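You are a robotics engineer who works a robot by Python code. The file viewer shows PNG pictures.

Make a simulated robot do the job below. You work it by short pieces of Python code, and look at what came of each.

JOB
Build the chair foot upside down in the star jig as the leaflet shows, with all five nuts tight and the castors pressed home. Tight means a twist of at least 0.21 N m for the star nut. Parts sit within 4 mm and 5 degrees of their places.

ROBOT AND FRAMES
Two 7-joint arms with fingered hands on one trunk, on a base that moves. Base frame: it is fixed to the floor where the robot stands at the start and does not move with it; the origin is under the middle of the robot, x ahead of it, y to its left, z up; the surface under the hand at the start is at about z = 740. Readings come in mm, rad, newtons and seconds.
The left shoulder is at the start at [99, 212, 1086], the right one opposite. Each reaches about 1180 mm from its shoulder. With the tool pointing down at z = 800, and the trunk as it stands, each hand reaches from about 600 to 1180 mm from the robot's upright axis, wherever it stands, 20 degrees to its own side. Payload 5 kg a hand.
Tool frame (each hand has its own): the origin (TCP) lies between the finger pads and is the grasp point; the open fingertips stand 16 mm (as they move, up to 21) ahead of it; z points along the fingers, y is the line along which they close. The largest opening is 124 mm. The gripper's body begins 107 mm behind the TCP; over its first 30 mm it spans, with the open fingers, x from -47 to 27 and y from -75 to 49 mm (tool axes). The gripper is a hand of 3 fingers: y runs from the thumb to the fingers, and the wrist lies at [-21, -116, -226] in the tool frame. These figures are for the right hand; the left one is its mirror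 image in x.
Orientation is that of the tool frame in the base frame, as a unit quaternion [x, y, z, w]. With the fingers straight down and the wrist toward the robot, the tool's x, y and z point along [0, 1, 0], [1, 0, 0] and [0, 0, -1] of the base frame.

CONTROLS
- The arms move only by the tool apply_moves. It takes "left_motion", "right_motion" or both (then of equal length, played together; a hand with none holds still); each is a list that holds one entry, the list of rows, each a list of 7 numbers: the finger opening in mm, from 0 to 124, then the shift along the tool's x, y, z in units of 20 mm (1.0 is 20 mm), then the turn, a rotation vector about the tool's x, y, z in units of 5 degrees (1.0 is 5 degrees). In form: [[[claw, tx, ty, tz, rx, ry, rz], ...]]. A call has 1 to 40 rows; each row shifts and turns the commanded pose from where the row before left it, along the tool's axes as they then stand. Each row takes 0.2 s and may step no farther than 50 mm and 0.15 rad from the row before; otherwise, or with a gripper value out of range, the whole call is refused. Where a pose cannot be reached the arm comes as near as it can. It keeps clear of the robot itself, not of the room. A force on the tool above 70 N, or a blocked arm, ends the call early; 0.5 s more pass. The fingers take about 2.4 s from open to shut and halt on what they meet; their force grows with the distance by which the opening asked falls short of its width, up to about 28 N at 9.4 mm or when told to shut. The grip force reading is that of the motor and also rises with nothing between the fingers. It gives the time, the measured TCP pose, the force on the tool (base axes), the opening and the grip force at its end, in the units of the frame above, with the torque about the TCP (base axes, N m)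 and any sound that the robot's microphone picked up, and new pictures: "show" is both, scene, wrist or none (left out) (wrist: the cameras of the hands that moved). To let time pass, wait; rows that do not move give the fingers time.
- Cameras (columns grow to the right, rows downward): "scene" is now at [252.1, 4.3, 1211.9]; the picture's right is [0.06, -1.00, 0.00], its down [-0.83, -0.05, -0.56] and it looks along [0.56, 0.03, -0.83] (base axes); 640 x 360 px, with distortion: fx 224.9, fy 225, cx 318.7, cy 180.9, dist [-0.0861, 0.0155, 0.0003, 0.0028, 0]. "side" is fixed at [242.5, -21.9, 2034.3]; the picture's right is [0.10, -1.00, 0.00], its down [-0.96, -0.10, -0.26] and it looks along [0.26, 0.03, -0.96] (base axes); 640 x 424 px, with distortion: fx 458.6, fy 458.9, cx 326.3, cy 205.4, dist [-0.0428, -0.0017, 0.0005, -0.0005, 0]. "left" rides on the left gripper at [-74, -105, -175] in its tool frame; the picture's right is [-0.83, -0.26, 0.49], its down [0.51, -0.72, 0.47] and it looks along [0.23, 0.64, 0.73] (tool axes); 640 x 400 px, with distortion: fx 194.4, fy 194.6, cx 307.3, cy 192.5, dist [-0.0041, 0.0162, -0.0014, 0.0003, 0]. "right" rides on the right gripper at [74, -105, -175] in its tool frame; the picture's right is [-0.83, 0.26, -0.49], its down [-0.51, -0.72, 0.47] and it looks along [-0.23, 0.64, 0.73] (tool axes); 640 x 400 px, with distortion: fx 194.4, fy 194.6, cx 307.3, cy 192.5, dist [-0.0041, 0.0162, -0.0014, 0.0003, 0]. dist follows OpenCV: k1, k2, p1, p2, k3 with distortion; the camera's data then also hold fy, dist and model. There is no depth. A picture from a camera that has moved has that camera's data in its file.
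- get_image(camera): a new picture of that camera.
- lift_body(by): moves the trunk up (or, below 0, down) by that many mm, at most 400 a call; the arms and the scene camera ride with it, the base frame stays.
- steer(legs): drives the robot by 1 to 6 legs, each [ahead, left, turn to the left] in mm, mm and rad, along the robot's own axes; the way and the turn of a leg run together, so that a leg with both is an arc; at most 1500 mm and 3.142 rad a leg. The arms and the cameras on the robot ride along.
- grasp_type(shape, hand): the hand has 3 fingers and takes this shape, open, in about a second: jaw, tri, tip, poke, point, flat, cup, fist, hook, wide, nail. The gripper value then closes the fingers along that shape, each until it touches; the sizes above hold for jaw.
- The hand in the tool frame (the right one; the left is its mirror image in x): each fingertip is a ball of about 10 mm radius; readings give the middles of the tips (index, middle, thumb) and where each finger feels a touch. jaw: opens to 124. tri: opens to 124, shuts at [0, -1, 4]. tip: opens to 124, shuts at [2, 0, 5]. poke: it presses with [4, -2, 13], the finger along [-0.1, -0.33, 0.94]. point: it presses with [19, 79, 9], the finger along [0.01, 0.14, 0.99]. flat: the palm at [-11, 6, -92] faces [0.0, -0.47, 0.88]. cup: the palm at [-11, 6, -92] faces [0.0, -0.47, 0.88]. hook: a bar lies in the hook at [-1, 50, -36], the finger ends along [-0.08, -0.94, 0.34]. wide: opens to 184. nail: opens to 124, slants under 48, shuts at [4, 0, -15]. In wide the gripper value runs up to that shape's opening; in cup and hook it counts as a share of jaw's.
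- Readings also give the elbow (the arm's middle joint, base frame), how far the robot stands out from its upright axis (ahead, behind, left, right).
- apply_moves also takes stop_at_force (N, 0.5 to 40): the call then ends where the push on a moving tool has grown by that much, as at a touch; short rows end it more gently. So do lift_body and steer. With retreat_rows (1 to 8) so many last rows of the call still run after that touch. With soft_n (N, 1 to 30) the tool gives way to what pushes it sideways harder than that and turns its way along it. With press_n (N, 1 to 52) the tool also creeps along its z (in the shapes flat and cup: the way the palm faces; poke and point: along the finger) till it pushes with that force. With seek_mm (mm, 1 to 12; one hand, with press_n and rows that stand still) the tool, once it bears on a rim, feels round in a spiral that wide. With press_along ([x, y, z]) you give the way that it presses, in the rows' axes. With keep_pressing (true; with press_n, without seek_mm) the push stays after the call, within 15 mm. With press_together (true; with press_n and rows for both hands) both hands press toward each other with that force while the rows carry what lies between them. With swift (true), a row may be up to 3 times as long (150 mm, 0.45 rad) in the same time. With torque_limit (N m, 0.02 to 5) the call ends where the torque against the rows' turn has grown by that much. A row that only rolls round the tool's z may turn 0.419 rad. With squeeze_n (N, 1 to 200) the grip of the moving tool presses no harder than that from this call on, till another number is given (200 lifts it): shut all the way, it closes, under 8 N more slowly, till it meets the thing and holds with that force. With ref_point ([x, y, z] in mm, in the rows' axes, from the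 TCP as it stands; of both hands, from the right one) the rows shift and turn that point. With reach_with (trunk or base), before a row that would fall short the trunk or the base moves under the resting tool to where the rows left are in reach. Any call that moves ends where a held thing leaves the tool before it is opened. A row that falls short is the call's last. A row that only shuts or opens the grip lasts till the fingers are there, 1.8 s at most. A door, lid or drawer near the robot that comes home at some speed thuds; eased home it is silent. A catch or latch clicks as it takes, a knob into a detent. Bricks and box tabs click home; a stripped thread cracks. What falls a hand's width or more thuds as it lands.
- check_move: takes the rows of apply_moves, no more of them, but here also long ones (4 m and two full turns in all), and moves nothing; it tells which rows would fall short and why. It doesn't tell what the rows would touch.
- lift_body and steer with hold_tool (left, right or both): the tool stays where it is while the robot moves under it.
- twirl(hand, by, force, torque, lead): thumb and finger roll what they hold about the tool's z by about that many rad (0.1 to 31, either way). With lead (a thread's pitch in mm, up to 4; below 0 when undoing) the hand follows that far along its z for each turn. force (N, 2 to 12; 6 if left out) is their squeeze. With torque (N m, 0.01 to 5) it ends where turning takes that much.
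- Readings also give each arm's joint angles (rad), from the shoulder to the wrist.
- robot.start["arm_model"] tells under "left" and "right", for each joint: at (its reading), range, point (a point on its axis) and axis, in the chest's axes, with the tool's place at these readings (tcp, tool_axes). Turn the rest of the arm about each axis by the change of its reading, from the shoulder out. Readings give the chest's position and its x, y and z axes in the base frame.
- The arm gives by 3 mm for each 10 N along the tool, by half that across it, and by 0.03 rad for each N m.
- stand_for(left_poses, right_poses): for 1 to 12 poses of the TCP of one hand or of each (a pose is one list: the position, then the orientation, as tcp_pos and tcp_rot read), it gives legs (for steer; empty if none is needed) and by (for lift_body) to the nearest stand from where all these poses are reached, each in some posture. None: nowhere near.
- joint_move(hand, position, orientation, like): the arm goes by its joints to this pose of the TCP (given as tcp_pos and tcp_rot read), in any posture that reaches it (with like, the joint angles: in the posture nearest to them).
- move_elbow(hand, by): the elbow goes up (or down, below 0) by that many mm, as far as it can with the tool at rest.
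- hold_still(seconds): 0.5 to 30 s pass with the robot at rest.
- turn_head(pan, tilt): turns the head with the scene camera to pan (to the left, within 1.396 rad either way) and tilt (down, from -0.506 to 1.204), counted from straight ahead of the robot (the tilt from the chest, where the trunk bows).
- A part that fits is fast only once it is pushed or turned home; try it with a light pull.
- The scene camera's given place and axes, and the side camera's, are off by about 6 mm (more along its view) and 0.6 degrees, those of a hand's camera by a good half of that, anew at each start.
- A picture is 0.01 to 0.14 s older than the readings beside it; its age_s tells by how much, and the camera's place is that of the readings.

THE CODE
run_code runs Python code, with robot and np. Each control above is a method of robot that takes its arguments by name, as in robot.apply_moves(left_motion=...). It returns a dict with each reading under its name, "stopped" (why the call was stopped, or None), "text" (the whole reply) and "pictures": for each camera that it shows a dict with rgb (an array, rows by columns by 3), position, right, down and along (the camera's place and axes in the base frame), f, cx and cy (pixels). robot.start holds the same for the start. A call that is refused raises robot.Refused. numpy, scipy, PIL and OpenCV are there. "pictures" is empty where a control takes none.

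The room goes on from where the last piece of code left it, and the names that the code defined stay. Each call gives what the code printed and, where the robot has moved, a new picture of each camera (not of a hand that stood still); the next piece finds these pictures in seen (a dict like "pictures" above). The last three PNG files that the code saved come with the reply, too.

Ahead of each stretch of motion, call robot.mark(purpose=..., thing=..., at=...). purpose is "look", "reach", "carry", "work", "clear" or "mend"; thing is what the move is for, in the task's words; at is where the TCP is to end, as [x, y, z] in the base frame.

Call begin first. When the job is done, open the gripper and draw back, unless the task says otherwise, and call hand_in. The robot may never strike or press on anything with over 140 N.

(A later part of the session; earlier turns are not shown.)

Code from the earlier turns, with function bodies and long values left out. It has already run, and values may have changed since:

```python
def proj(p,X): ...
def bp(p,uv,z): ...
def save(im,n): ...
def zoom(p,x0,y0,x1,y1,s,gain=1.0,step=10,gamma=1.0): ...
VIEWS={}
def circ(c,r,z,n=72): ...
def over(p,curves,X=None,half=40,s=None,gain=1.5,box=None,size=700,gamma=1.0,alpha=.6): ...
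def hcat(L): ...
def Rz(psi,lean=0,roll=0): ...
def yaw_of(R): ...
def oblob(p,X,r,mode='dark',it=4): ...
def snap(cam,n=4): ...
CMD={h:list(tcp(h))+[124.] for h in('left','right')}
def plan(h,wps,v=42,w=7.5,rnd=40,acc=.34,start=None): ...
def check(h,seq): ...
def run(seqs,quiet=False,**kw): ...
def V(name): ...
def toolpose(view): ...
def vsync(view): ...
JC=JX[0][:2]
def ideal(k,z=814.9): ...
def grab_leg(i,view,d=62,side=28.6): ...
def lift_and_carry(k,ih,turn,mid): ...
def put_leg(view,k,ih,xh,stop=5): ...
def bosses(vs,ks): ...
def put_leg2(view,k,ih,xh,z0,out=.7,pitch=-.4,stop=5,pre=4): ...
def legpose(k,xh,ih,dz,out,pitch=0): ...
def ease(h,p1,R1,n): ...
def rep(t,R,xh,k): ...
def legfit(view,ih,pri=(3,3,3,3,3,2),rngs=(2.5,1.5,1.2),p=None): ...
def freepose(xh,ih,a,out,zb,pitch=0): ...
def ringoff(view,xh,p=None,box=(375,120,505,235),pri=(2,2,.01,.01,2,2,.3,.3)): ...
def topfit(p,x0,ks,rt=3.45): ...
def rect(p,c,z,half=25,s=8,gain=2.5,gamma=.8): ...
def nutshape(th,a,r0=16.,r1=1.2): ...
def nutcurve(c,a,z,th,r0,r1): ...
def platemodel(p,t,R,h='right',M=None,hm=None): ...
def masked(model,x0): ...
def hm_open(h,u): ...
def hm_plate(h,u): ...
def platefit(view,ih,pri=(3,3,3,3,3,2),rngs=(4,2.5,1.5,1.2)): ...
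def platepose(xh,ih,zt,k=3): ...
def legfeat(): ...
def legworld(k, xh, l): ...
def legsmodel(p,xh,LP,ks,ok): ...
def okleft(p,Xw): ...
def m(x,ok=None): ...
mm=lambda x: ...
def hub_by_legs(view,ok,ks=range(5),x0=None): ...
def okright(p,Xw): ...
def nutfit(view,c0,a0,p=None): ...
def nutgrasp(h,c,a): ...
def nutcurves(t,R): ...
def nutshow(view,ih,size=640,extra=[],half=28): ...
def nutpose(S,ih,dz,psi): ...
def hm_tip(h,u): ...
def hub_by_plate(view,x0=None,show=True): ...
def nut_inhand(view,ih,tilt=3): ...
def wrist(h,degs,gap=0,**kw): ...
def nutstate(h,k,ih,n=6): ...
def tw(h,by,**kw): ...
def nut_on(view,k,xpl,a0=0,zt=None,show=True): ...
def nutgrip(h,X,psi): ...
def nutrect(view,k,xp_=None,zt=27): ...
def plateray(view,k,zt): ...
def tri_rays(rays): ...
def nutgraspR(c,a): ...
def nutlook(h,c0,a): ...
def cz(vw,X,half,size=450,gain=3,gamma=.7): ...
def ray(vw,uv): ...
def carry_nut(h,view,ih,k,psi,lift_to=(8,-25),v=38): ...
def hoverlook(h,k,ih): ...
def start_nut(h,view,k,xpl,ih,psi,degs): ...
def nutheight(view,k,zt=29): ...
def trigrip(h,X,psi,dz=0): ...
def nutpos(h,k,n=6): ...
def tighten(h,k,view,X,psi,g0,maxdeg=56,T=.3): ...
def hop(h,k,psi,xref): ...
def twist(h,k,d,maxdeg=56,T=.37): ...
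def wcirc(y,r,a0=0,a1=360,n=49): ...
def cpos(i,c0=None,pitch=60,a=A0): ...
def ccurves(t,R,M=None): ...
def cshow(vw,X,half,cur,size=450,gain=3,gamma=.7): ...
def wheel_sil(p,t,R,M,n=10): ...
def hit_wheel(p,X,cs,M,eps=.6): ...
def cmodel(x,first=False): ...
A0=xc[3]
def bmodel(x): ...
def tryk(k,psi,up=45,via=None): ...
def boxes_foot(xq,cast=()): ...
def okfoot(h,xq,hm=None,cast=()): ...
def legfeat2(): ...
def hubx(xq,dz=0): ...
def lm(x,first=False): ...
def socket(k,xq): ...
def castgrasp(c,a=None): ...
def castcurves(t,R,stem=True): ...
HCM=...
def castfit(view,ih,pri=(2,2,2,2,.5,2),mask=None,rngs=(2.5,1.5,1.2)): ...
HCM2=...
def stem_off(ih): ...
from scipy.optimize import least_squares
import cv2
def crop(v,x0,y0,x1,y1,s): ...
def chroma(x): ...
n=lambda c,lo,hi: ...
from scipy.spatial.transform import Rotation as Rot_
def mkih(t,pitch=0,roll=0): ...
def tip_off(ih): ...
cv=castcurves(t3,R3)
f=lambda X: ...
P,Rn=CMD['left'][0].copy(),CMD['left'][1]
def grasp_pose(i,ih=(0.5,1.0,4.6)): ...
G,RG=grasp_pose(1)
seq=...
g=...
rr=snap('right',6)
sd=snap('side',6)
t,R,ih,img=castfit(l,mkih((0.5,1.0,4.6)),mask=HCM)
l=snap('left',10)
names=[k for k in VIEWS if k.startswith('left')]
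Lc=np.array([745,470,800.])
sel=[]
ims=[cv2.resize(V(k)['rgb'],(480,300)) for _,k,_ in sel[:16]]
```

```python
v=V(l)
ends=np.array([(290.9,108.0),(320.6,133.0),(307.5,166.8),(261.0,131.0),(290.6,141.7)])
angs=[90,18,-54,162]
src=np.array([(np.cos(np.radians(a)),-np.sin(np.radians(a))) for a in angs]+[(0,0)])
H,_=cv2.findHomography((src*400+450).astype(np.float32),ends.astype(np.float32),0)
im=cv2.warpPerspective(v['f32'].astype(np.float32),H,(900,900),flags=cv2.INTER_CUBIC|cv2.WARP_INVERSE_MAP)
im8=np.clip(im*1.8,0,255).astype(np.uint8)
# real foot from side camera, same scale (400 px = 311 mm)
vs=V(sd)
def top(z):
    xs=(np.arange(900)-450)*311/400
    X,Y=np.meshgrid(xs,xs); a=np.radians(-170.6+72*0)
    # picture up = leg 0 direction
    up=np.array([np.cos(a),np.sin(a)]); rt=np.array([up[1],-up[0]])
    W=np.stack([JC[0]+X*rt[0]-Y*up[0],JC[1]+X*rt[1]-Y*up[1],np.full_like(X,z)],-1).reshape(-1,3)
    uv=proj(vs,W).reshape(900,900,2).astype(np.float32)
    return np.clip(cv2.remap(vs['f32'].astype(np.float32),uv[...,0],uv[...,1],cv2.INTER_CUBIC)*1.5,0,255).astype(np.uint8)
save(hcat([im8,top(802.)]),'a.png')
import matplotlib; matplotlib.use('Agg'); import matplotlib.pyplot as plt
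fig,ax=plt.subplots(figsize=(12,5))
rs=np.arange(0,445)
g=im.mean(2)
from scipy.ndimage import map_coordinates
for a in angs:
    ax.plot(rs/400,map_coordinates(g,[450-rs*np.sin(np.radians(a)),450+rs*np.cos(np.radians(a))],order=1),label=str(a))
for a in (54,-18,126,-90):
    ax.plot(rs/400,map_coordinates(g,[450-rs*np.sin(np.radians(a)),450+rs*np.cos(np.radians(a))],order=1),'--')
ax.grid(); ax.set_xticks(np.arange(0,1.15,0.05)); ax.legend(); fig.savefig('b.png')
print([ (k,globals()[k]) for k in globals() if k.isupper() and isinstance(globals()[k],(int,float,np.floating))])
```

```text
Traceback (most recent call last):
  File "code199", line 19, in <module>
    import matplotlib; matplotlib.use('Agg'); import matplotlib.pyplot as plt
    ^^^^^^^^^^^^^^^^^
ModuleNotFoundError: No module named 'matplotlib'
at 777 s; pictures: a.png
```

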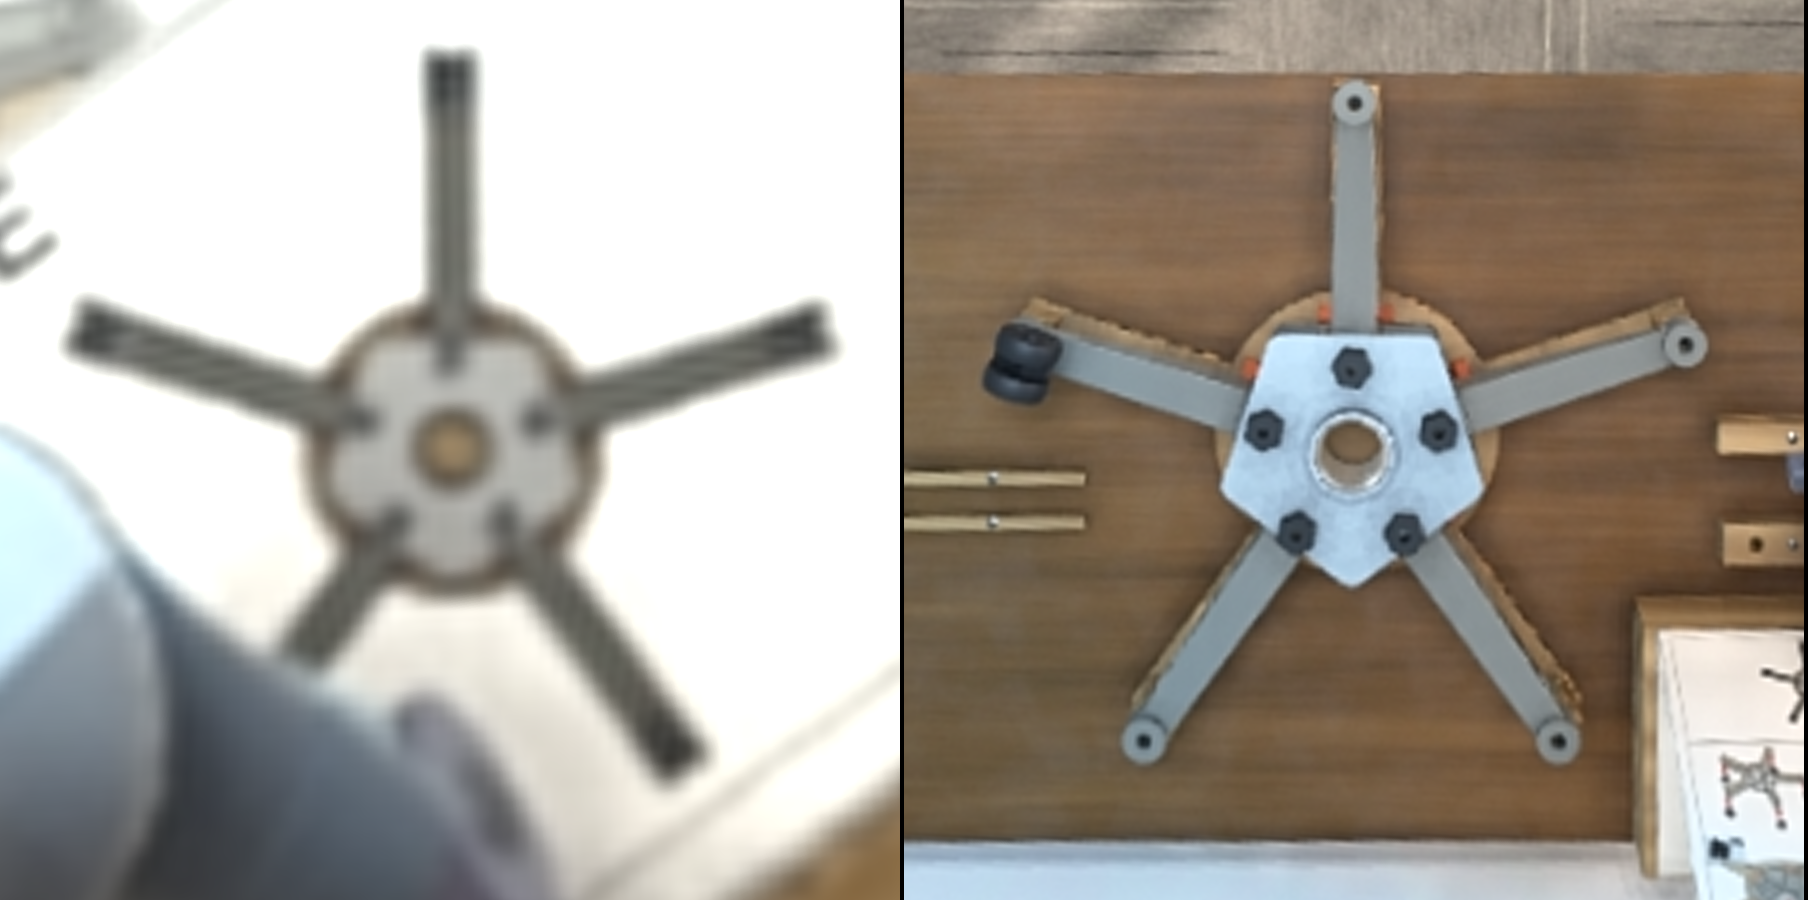

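```python
def close_on(view,ih,want=(0.7,-2.0,4.8)):
    vsync(view)
    P,Rn=CMD['left'][0].copy(),CMD['left'][1]
    d=Rn.apply(ih[0]-np.array(want)); RG=Rz(A0)
    seq=[(P+0.5*d,RG,52),(P+d,RG,44),(P+d,RG,0)]
    return run({'left':seq},squeeze_n=200)
t,R,ih,img=castfit(l,mkih((0.8,0,3.0)),pri=(2,2,1,2,0.5,2),mask=HCM); ih_open=ih; t_open=t
r=close_on(l,ih)
l2=snap('left',5)
t,R,ih,img=castfit(l2,mkih((0.7,-2,4.8)),pri=(2,2,1,2,0.5,2),mask=HCM2); print(t_open,t)
save(hcat([img,zoom(V(l2),280,190,360,290,7,gain=2.4,step=10)]),'a.png')
```

```text
efit n 39 med 0.22 out 1 x [ 0.73  0.57  0.14 -0.41  0.   -0.95] sd [0.54 0.3  0.86 0.36 0.5  0.5 ]
castor in tool [1.37 0.73 2.86] turn [ 0.  -0.4  0.9]
vsync [ 0.7 -0.6 -1. ] [ 0.12 -0.11  0.16]
t 778.8 stopped None
left [635.8 379.4 803.7] yaw 9.33 tilt [-0.16 -0.01] F [-0.2, 0.0, -0.3] T [0.03, -0.04, 0.01] gap 43.3 gf 28.3
   q [1.564, 1.26, -1.696, 2.018, 0.531, -0.918, 1.358] elb [223.2, 655.2, 1213.2] tips [[-11.9, 29.9, 4.0], [12.9, 30.1, 4.1], [-0.1, -29.1, 2.8]]
   err [-0.42  0.11  0.72] [-0.01  0.16 -0.07]
    ['left_touch: [[-11.7, 23.1, 3.4], [12.1, 23.4, 3.4], [0.2, -23.4, 1.6]]', "left joints allow a turn about the tool's z of: [0.698, -2.094]"]
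efit n 30 med 0.18 out 0 x [ 0.54  0.66 -0.49 -0.49 -0.    2.27] sd [0.52 0.35 1.08 0.38 0.5  0.55]
castor in tool [ 1.36 -1.46  5.29] turn [-0.  -0.5 -2.3]
[634.1239499  379.65719573 798.18550484] [632.89817913 379.91600166 797.40566762]
at 779 s; pictures: scene, left, side, a.png
```

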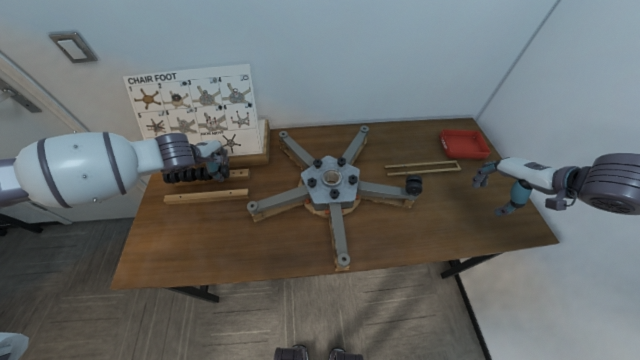

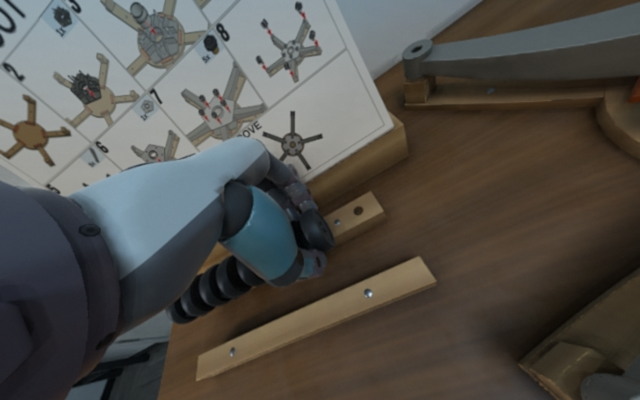

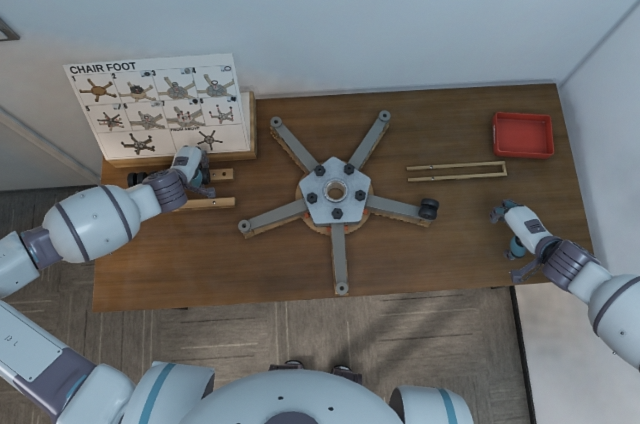

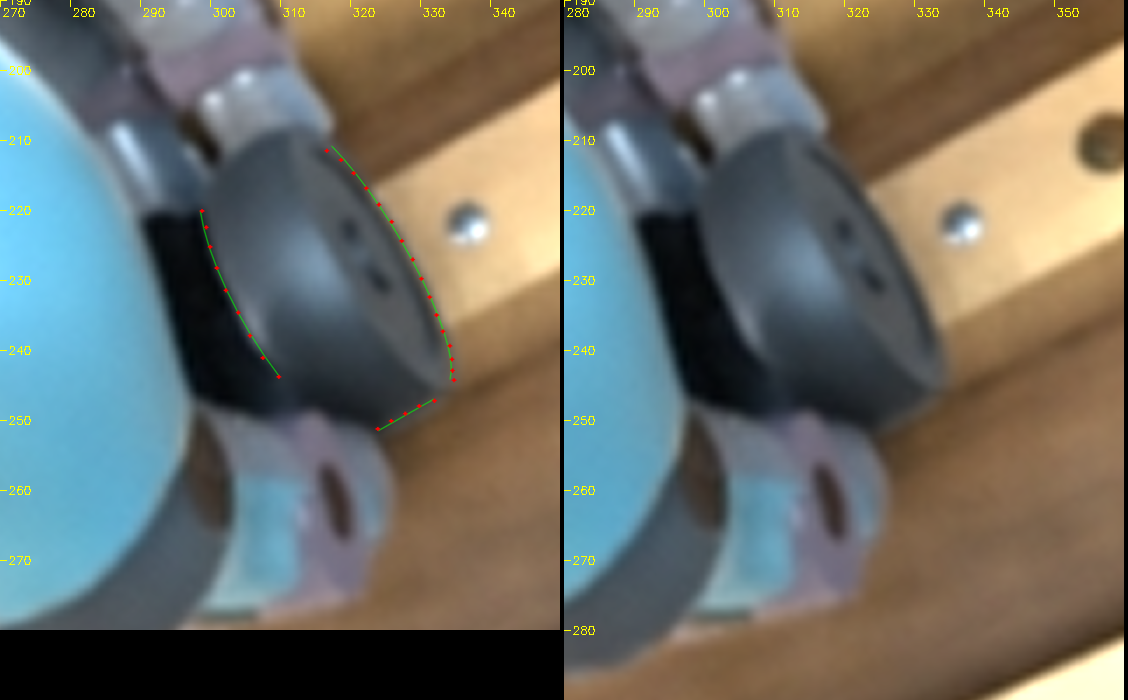

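```python
ihc=ih
for vw in (l,l2):
    b=oblob(V(vw),np.array(cpos(0))+Rz(A0).apply([0,16.6,34.4]),6.0)
    p,Rr=toolpose(vw); print(b, 'hole0 in tool',Rr.inv().apply(b[0]-p), p)
print(stem_off(ihc))
save(rect(V(l2),b[0][:2],764.5,half=60,s=7,gain=1.8),'a.png')
```

```text
(array([659.37553871, 322.52424687, 764.48003217]), np.float64(9.595370476363144), np.float32(23.868591)) hole0 in tool [-59.17352896  16.26455618  36.50294729] [633.65171378 378.18952562 801.06102519]
(array([657.90572174, 322.94581238, 764.48003217]), np.float64(9.188672227816731), np.float32(24.745285)) hole0 in tool [-58.98596624  13.84365715  38.14203591] [634.57432886 378.81757655 802.68733559]
[ 1.72031504 15.13072237 39.68670173]
at 779 s; pictures: a.png
```

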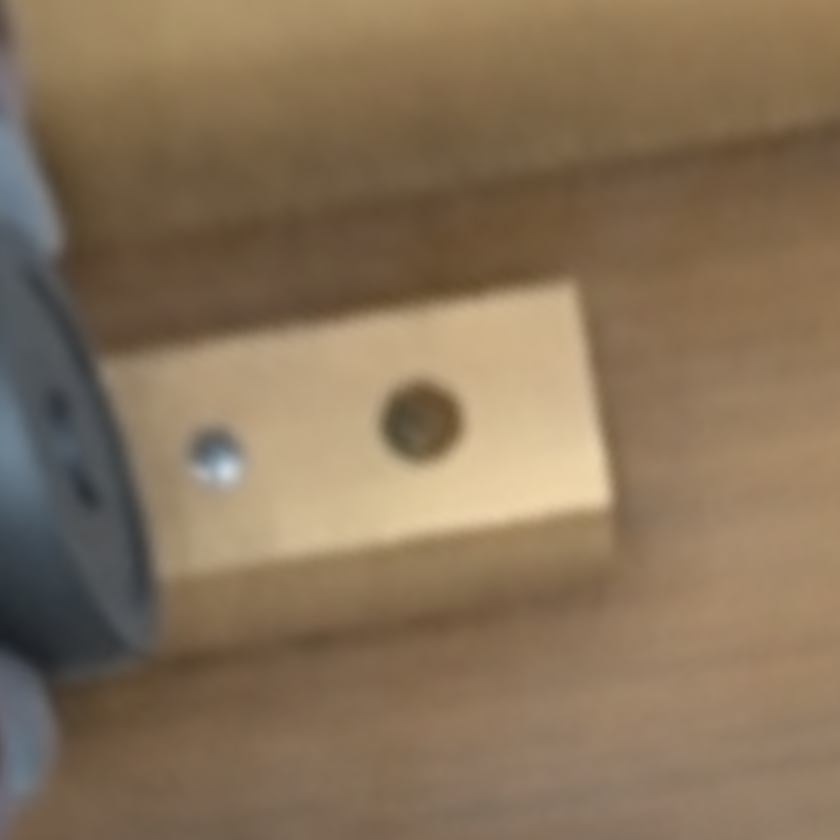

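```python
TIPT=np.array([1.3,14.9,59.3])
def Rtilt(yaw,tau): return Rz(yaw)*Rot_.from_rotvec(np.radians([tau,0,0]))
def tcp_tip(tip,R): return np.array(tip,float)-R.apply(TIPT)
S2=np.array([870.,-130.,815.8]); Y2=-26.6; TAU=7
Rl=Rtilt(Y2,TAU)
Pl=tcp_tip(S2+Rz(Y2).apply([19,-2,-12]),Rl); print(Pl)
P,Rn=CMD['left'][0].copy(),CMD['left'][1]
lift=[(P+np.array([0,0,z]),Rn,0) for z in (3,9,17,26)]
seq=lift+plan('left',[(P+np.array([0,-3,52]),Rn,0,25),((655,245,893),Rz(0),0),((Pl[0]-25,Pl[1]+45,893),Rtilt(Y2+3,5),0),(Pl,Rl,0,22)],start=lift[-1])
for p,R,g in seq: print(np.round(p,1), round(yaw_of(R),1), round(g,1), np.round(p+R.apply(TIPT),0))
c=check('left',seq); print(c)
```

```text
[ 869.37535651 -109.89195928  888.47384001]
[636.2 379.3 806. ] 9.4 0 [651. 383. 747.]
[636.2 379.3 812. ] 9.4 0 [651. 383. 753.]
[636.2 379.3 820. ] 9.4 0 [651. 383. 761.]
[636.2 379.3 829. ] 9.4 0 [651. 383. 770.]
[636.2 378.5 835.7] 9.4 0.0 [651. 382. 776.]
[637.2 369.9 852.7] 9.4 0.0 [652. 374. 793.]
[640.9 343.3 864.5] 7.1 0.0 [656. 346. 805.]
[646.4 305.2 875.6] 4.3 0.0 [661. 308. 816.]
[652.8 266.2 886.4] 1.5 0.0 [668. 268. 827.]
[666.4 228.2 892.3] -1.3 0.0 [681. 229. 833.]
[686.9 192.8 893. ] -4.0 0.0 [701. 193. 833.]
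[708.2 157.9 893. ] -6.6 0.0 [722. 158. 833.]
[729.6 123.  893. ] -9.3 0.0 [742. 122. 833.]
[750.9  88.1 893. ] -11.9 0.0 [763.  87. 833.]
[772.2  53.1 893. ] -14.6 0.0 [784.  52. 833.]
[793.6  18.2 893. ] -17.3 0.0 [805.  16. 833.]
[814.9 -16.7 893. ] -19.9 0.0 [825. -19. 833.]
[833.9 -47.9 892.8] -22.4 0.0 [844. -50. 833.]
[846.2 -68.7 892.1] -24.0 0.0 [855. -71. 832.]
[856.8 -87.3 890.7] -25.1 0.0 [865. -90. 830.]
[ 866.1 -104.   889.1] -26.2 0.0 [ 874. -106.  828.]
[ 869.4 -109.9  888.5] -26.6 0.0 [ 877. -112.  828.]
every row is in reach
left fingertips at the last pose, as now bent (base frame): [[888.0, -134.0, 884.0], [899.0, -112.0, 884.0], [840.0, -97.0, 892.0]]
at 779 s; pictures: scene, side
```

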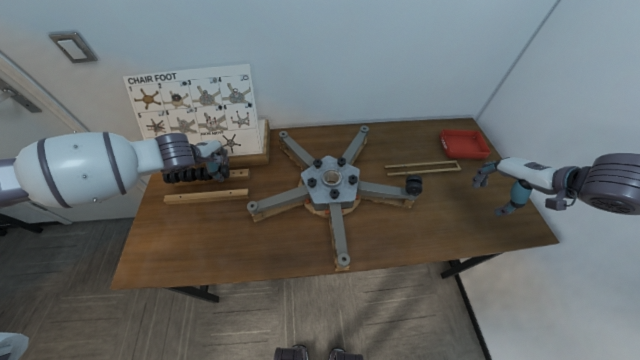

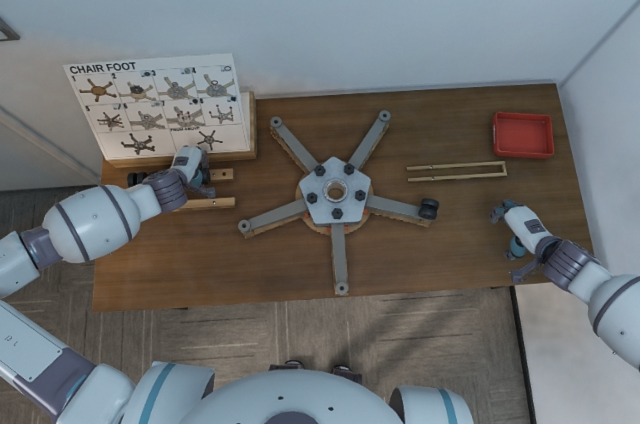

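```python
robot.mark(purpose='carry',thing='castor',at=[855,-123,855])
r=run({'left':seq})
l3=snap('left',6); rr=snap('right',8); sc=snap('scene',6)
t,R,ih,img=castfit(l3,ihc,pri=(2,2,1,2,0.5,2),mask=HCM2); print(t)
b=oblob(V(l3),S2,5.5); print(b)
u=np.ravel(proj(V(rr),S2)).astype(int); w=np.ravel(proj(V(sc),S2)).astype(int)
save(hcat([img,zoom(V(l3),300,195,380,285,7,gain=1.8,step=10)]),'a.png')
save(hcat([zoom(V(rr),u[0]-25,u[1]-35,u[0]+20,u[1]+12,16,gain=2.2,step=5),zoom(V(sc),w[0]-22,w[1]-30,w[0]+18,w[1]+10,18,gain=2.0,step=5)]),'b.png')
```

```text
t 783.7 stopped None
left [ 866.  -110.   892.2] yaw -26.71 tilt [-6.15  2.79] F [0.3, 0.0, 0.1] T [0.01, 0.03, -0.02] gap 39.4 gf 28.2
   q [1.794, 0.243, -1.627, 1.206, 1.145, -0.97, 0.628] elb [524.8, 289.6, 1198.7] tips [[-11.9, 29.2, 4.7], [13.5, 28.9, 3.9], [1.3, -30.1, 3.1]]
   err [-3.38 -0.11  3.73] [-0.35 -0.09 -0.08]
    ['left_touch: [[-11.9, 22.8, 3.9], [12.7, 22.0, 4.7], [1.2, -24.4, 2.4]]', "left joints allow a turn about the tool's z of: [1.222, -1.745]"]
efit n 29 med 0.13 out 0 x [-1.23  0.45 -0.19  0.6  -0.   -1.01] sd [0.46 0.3  0.94 0.36 0.5  0.46]
castor in tool [ 1.76 -2.71  5.48] turn [ 0.   0.1 -1.3]
[ 864.05261887 -106.81732326  886.55091952]
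(array([ 867.18969667, -129.31840755,  815.8       ]), np.float64(8.229242266794767), np.float32(20.465075))
at 784 s; pictures: scene, left, side, a.png, b.png
```

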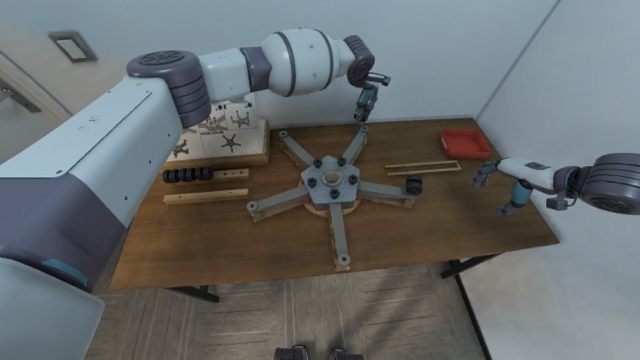

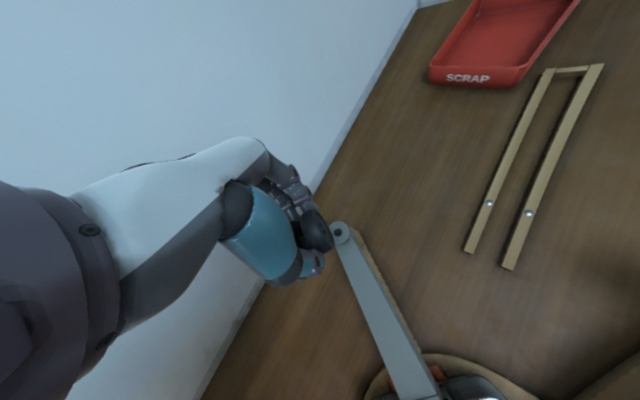

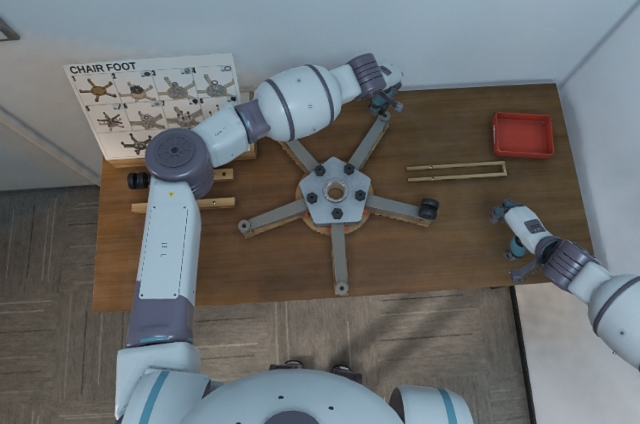

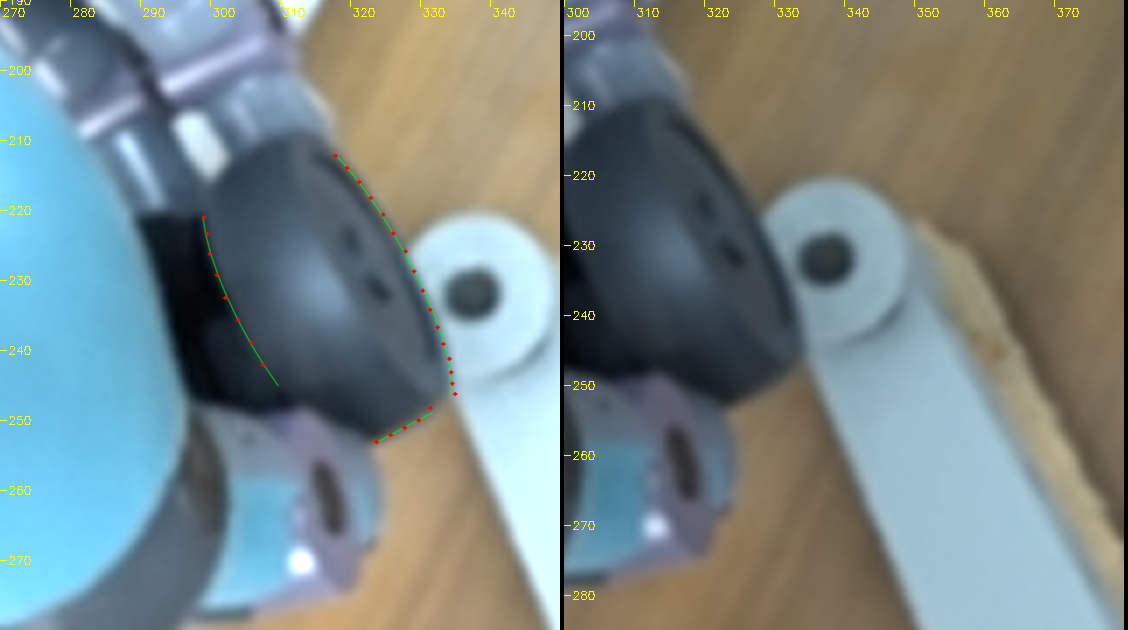

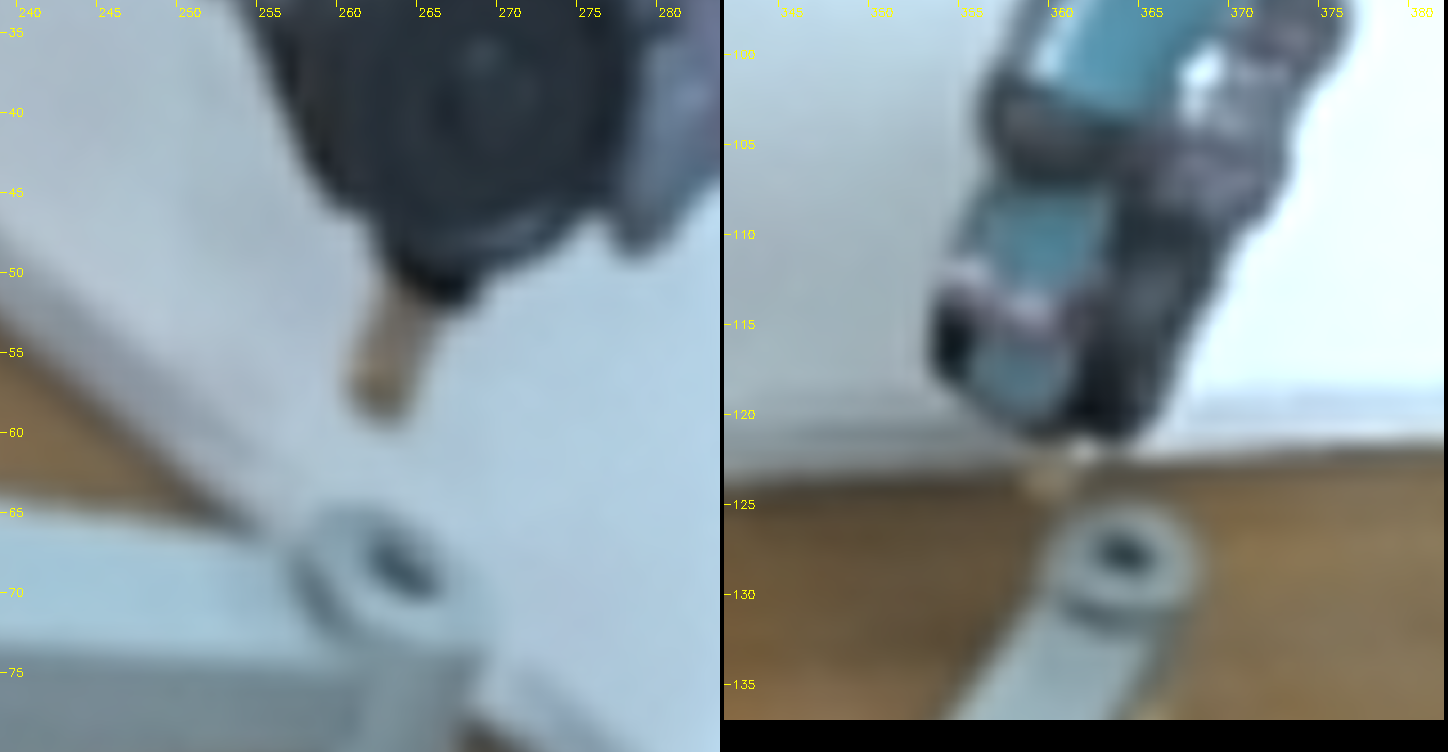

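```python
def tipfix(view,hole_px_other,tip_px_other,H,TIP,sig=(1.0,2.0,0.7),spx=0.35):
    p,Rr=toolpose(view)
    def f(x):
        d=p+Rr.apply(TIP+x)-H
        res=[x/np.array(sig)]
        for (v,hp),(v2,tp) in zip(hole_px_other,tip_px_other):
            vv=V(v); Hh=bp(vv,hp,H[2]); res.append((np.ravel(proj(vv,Hh+d))-np.array(tp))/spx)
        return np.concatenate(res)
    print('res0',np.round(f(np.zeros(3))[3:]*spx,2))
    o=least_squares(f,np.zeros(3)); print('tip corr',np.round(o.x,2),'res',np.round(o.fun[3:]*spx,2))
    return TIP+o.x
H2=b[0]
p,Rr=toolpose(l3); print(p,p+Rr.apply(TIPT)-H2)
hr=oblob(V(rr),bp(V(rr),(264.3,68.4),815.8),5.5); print(np.ravel(proj(V(rr),hr[0])),hr)
hs=oblob(V(sc),bp(V(sc),(364.3,127.8),815.8),5.5); print(np.ravel(proj(V(sc),hs[0])),hs)
T2=tipfix(l3,[(rr,(264.3,68.4)),(sc,(364.3,127.8))],[(rr,(262.5,58.7)),(sc,(359.9,123.9))],H2,TIPT)
vv=V(rr); Hh=bp(vv,(264.3,68.4),815.8); sh=Hh-H2
ax=[p+Rr.apply(T2+np.array([0,0,-z]))+sh for z in (0,19.7)]
ring=lambda c,r: np.array([c+Rr.apply([r*np.cos(a),r*np.sin(a),0]) for a in np.linspace(0,2*np.pi,40)])
cv=[np.array(ax),ring(ax[0],5.5),ring(ax[1],5.5),circ(Hh[:2],5.5,815.8)]+[c+sh for c in castcurves(t,R,stem=False)]
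save(cshow(rr,ax[1],24,cv,size=900,gain=2.2),'a.png')
```

```text
[ 866.25755242 -109.86114759  891.68550219] [ 6.47754327 16.8192692  15.23628509]
[263.9341246   68.62798231] (array([ 866.7645598 , -131.07942795,  815.8       ]), np.float64(7.097361445536283), np.float32(13.058163))
[364.21680632 127.81088678] (array([ 870.11594501, -129.6780648 ,  815.8       ]), np.float64(6.651697090182843), np.float32(17.837524))
res0 [ 0.38 -1.12  0.63 -0.41]
tip corr [-0.24 -0.37  1.22] res [ 0.1  -0.65  0.59 -0.08]
Traceback (most recent call last):
  File "code204", line 20, in <module>
    cv=[np.array(ax),ring(ax[0],5.5),ring(ax[1],5.5),circ(Hh[:2],5.5,815.8)]+[c+sh for c in castcurves(t,R,stem=False)]
                                                                              ~^~~
ValueError: setting an array element with a sequence. The requested array has an inhomogeneous shape after 1 dimensions. The detected shape was (2,) + inhomogeneous part.
at 784 s; pictures: none, as the robot has not moved
```

```python
def tipfix2(view,hp_left,obs,TIP,sig=(0.8,1.5,0.7,1.5),spx=0.35):
    p,Rr=toolpose(view); vl=V(view)
    def dd(x): return p+Rr.apply(TIP+x[:3])-bp(vl,hp_left,815.8+x[3])
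    def f(x):
        d=dd(x); res=[x/np.array(sig)]
        for v,hp,tp in obs:
            vv=V(v); Hh=bp(vv,hp,815.8); res.append((np.ravel(proj(vv,Hh+d))-np.array(tp))/spx)
        return np.concatenate(res)
    o=least_squares(f,np.zeros(4)); print('corr',np.round(o.x,2),'res',np.round(o.fun[4:]*spx,2),'d0',np.round(dd(np.zeros(4)),1),'d',np.round(dd(o.x),1))
    return TIP+o.x[:3],dd(o.x)
hp=np.ravel(proj(V(l3),H2)); print(hp)
T2,d2=tipfix2(l3,hp,[(rr,(264.0,68.6),(262.4,58.5)),(sc,(364.2,127.8),(360.0,123.8))],TIPT)
print(Rz(Y2).inv().apply(d2))
vv=V(rr); Hh=bp(vv,(264.0,68.6),815.8)
ax=[Hh+d2+Rr.apply([0,0,-z]) for z in (0,19.7)]
cv=[np.array(ax),ring(ax[0],5.5),ring(ax[1],5.5),circ(Hh[:2],5.5,815.8)] if 'ring' in globals() else None
save(over(vv,cv,X=ax[0],half=16,gain=2.2,size=800),'a.png')
```

```text
[337.49229972 232.45665568]
corr [ 0.11 -0.2   0.33  1.42] res [-0.01 -0.16  0.29 -0.05] d0 [ 6.5 16.8 15.2] d [ 6.9 17.1 13.5]
[ 18.35337086  -1.46439847 -13.50992369]
at 784 s; pictures: a.png
```

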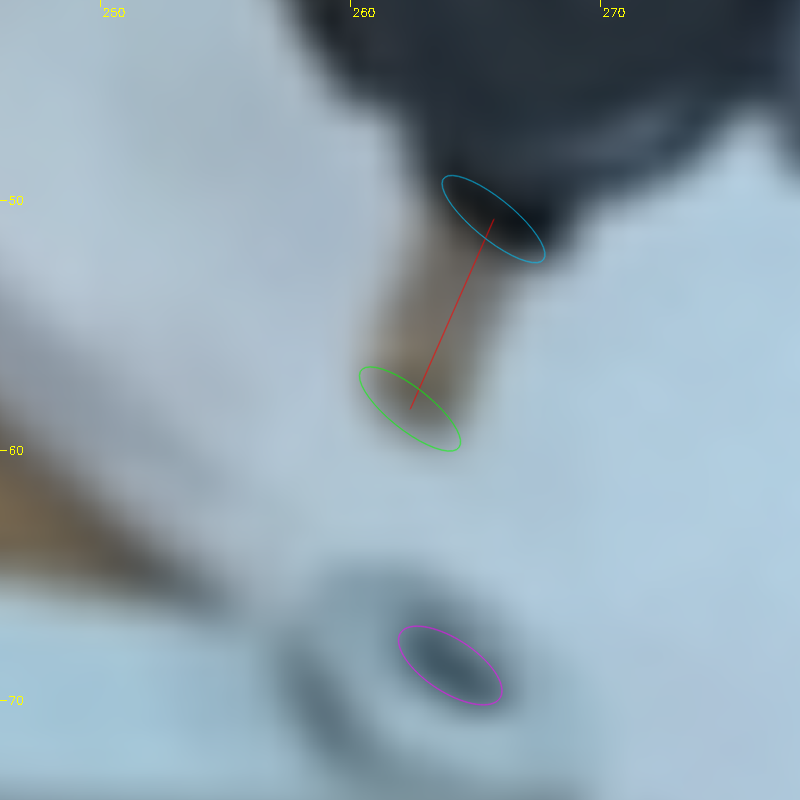

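```python
P,Rn=CMD['left'][0].copy(),CMD['left'][1]
yv=Rz(Y2).apply([0,1,0])
mv=-d2-1.0*yv+np.array([0,0,3.7]); print(mv)
seq=[(P+np.array([mv[0]*u,mv[1]*u,mv[2]*w]),Rn,0) for u,w in ((0.18,0.08),(0.58,0.35),(0.9,0.75),(1,1))]
r=run({'left':seq})
l4=snap('left',6); rr2=snap('right',8); sc2=snap('scene',6)
print(toolpose(l4)[0]-toolpose(l3)[0])
save(hcat([zoom(V(l4),300,195,380,285,8,gain=1.8,step=10),zoom(V(rr2),250,48,278,78,24,gain=2.2,step=5),zoom(V(sc2),352,113,376,137,24,gain=2.0,step=5)]),'b.png')
```

```text
[ -7.80264473 -16.61868295  -9.80992369]
t 784.9 stopped None
left [ 859.  -126.3  880.1] yaw -26.71 tilt [-6.09  2.69] F [0.6, 0.9, -1.3] T [-0.01, -0.02, -0.03] gap 39.4 gf 27.9
   q [1.78, 0.218, -1.628, 1.201, 1.119, -0.969, 0.656] elb [526.8, 280.9, 1192.9] tips [[-11.9, 29.2, 4.7], [13.5, 28.9, 3.9], [1.3, -30.1, 3.1]]
   err [-2.57  0.21  1.44] [-0.45 -0.15 -0.07]
    ['left_touch: [[-12.6, 22.8, 3.9], [12.7, 23.0, 4.1], [0.3, -24.0, 1.6]]', "left joints allow a turn about the tool's z of: [1.222, -1.745]"]
[ -5.55593587 -17.06966408  -9.86695854]
at 785 s; pictures: scene, left, side, b.png
```

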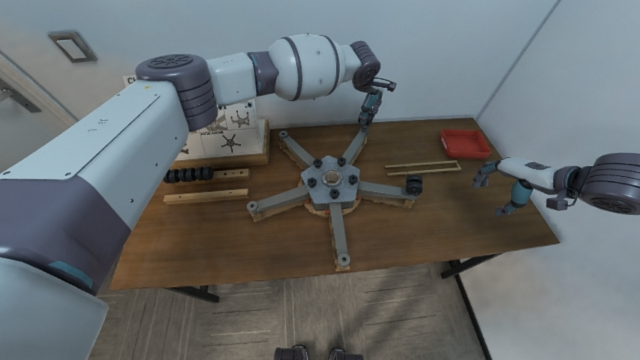

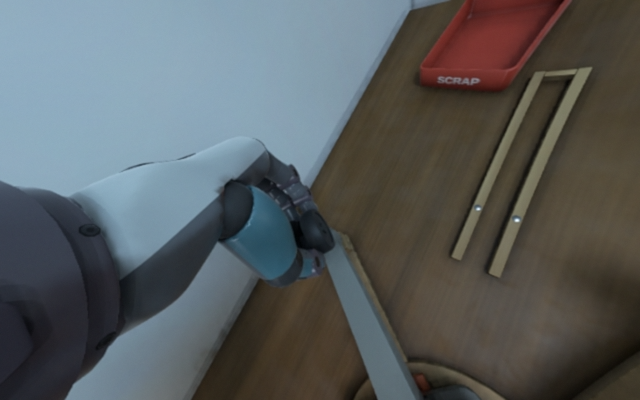

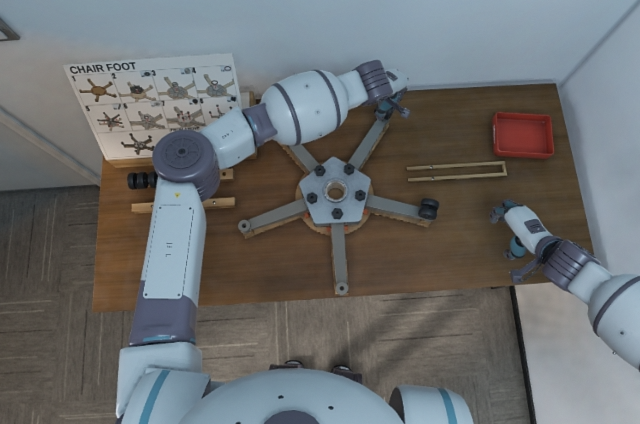

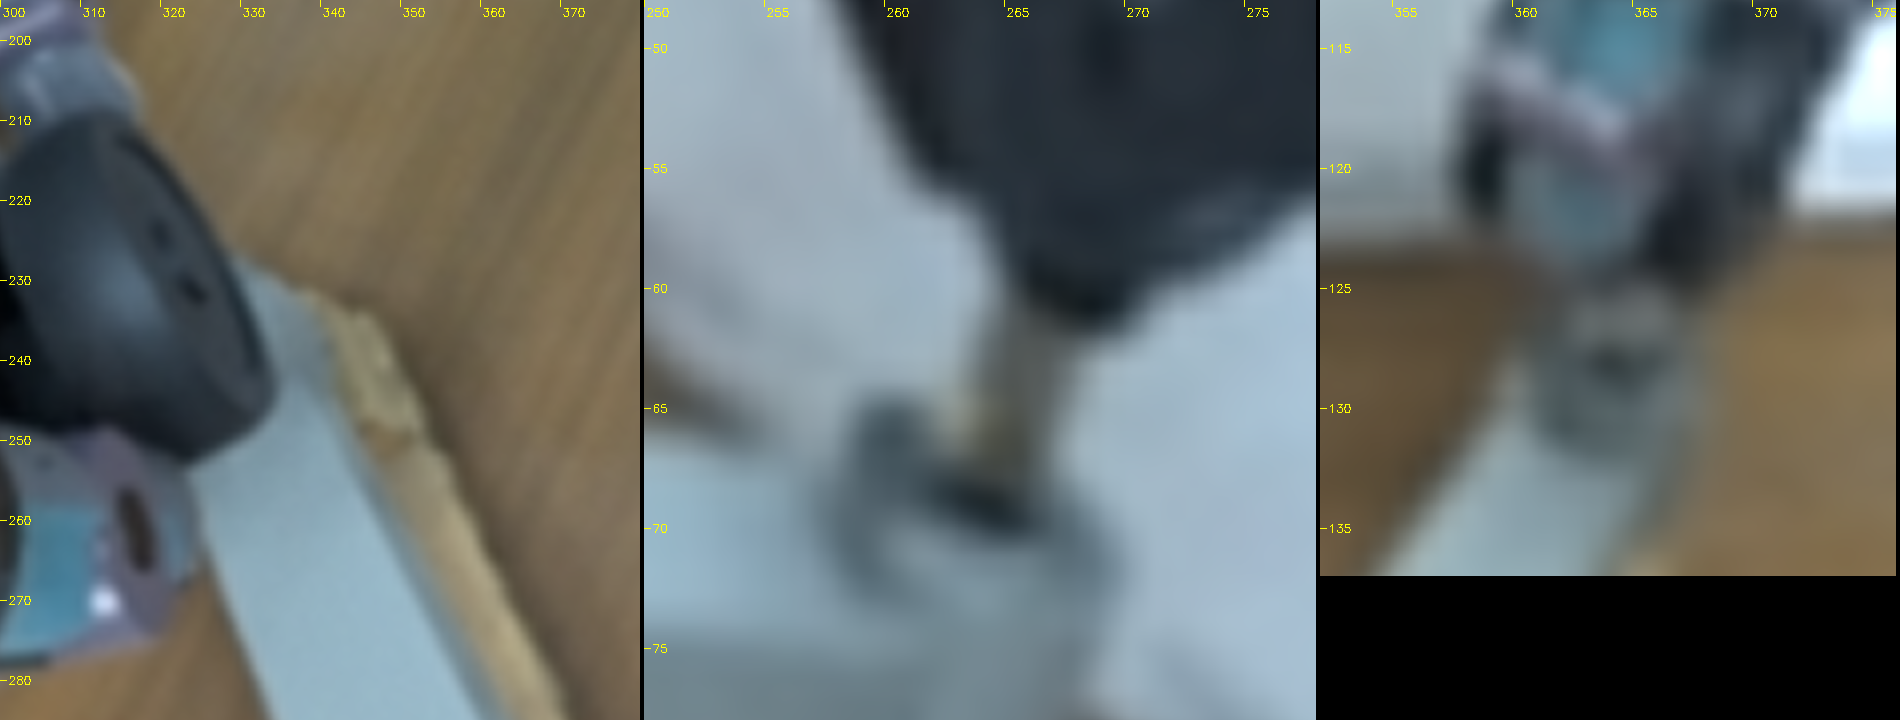

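```python
from scipy.ndimage import map_coordinates, gaussian_filter
def shift_of(va,vb,box,guess):
    x0,y0,x1,y1=box; A=gaussian_filter(V(va)['f32'].mean(2),0.6); B=gaussian_filter(V(vb)['f32'].mean(2),0.6)
    Y,X=np.mgrid[y0:y1,x0:x1]; a=A[Y,X].ravel()
    def f(q):
        b=map_coordinates(B,[Y.ravel()+q[1],X.ravel()+q[0]],order=3,prefilter=True)
        return a*q[2]+q[3]-b
    o=least_squares(f,[guess[0],guess[1],1,0],loss='soft_l1',f_scale=3,diff_step=None,x_scale=[1,1,0.05,3]); return o.x[:2]
s1=shift_of(rr,rr2,(256,38,280,56),(2.2,9)); s1h=shift_of(rr,rr2,(235,62,256,80),(0,0)); s1p=shift_of(rr,rr2,(140,20,200,90),(0,0))
s2=shift_of(sc,sc2,(353,100,374,119),(4.5,3.5)); s2h=shift_of(sc,sc2,(340,135,362,160),(0,0))
print(s1,s1h,s1p,s2,s2h)
Xc=t.copy()
f=lambda d: np.r_[np.ravel(proj(V(rr),Xc+d)-proj(V(rr),Xc))-(s1-s1p),np.ravel(proj(V(sc),Xc+d)-proj(V(sc),Xc))-(s2-s2h)]
o=least_squares(f,mv); print(o.x,o.fun,'-> tip-hole',d2+o.x,Rz(Y2).inv().apply(d2+o.x))
# left camera: own motion from the table plane
def selfmove(va,vb,excl):
    A,B=V(va),V(vb)
    ga=gaussian_filter(A['f32'].mean(2),0.8); gb=gaussian_filter(B['f32'].mean(2),0.8)
    ga=ga/gaussian_filter(ga,8); gb=gb/gaussian_filter(gb,8)
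    return ga,gb
pa=[(488.5,203.5,752),(529.7,213.5,752)]
for k,v in (('l3',l3),('l4',l4)):
    print(k,[np.round(oblob(V(v),bp(V(l3),(u,w),z),3,mode='bright')[0],2) for u,w,z in pa])
```

```text
[1.90937644 9.62478783] [0.02689112 0.16816957] [-0.03215943  0.15130177] [4.34927861 3.60183556] [0.00614992 0.01853519]
[ -8.78608728 -16.77724715  -8.2896697 ] [ 0.00387723 -0.00190602 -0.00270336  0.00617627] -> tip-hole [-1.87759679  0.28919489  5.22025399] [-0.58212619 -1.80835076 -5.22025399]
l3 [array([ 746.96, -282.15,  752.  ]), array([ 712.19, -288.  ,  752.  ])]
l4 [array([ 748.23, -282.45,  752.  ]), array([ 713.36, -287.97,  752.  ])]
at 785 s; pictures: none, as the robot has not moved
```

```python
robot.mark(purpose='work',thing='castor',at=[855,-123,855])
P,Rn=CMD['left'][0].copy(),CMD['left'][1]
seq=[(P+0.3*yv*min(1,i/2)+np.array([0,0,-z]),Rn,0) for i,z in enumerate([1.0,2.4,3.6,4.6,5.6,6.6,7.6,8.6,9.2])]
r=run({'left':seq},stop_at_force=2.2)
l5=snap('left',4); rr3=snap('right',8); sc3=snap('scene',6)
s1=shift_of(rr2,rr3,(258,46,282,62),(-1,3))-shift_of(rr2,rr3,(140,20,200,90),(0,0))
s2=shift_of(sc2,sc3,(357,103,378,122),(-0.3,2))-shift_of(sc2,sc3,(340,135,362,160),(0,0))
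Xc=t+o.x
f=lambda d: np.r_[np.ravel(proj(V(rr),Xc+d)-proj(V(rr),Xc))-s1,np.ravel(proj(V(sc),Xc+d)-proj(V(sc),Xc))-s2]
o2=least_squares(f,[0,0,-8]); print(o2.x,o2.fun)
save(hcat([zoom(V(l5),300,195,380,285,8,gain=1.8,step=10),zoom(V(rr3),250,48,278,78,24,gain=2.2,step=5),zoom(V(sc3),352,113,376,137,24,gain=2.0,step=5)]),'b.png')
```

```text
t 786.9 stopped None
left [ 860.5 -127.4  872.1] yaw -26.71 tilt [-6.06  2.85] F [1.2, -0.5, -0.6] T [-0.02, -0.02, 0.0] gap 35.9 gf 27.9
   q [1.77, 0.213, -1.628, 1.19, 1.11, -0.96, 0.653] elb [526.6, 279.6, 1187.5] tips [[-13.5, 26.2, 4.2], [11.8, 27.2, 4.0], [1.7, -29.1, 3.3]]
   err [-1.34 -0.76  2.64] [-0.29 -0.18 -0.08]
    ['left_touch: [[-12.7, 22.0, 3.7], [12.7, 21.8, 4.4], [0.6, -23.2, 3.6]]', "left joints allow a turn about the tool's z of: [1.222, -1.745]"]
[-1.31860064 -0.201187   -6.88601565] [-0.11114601  0.05575897  0.07619649 -0.17770233]
at 787 s; pictures: scene, left, side, b.png
```

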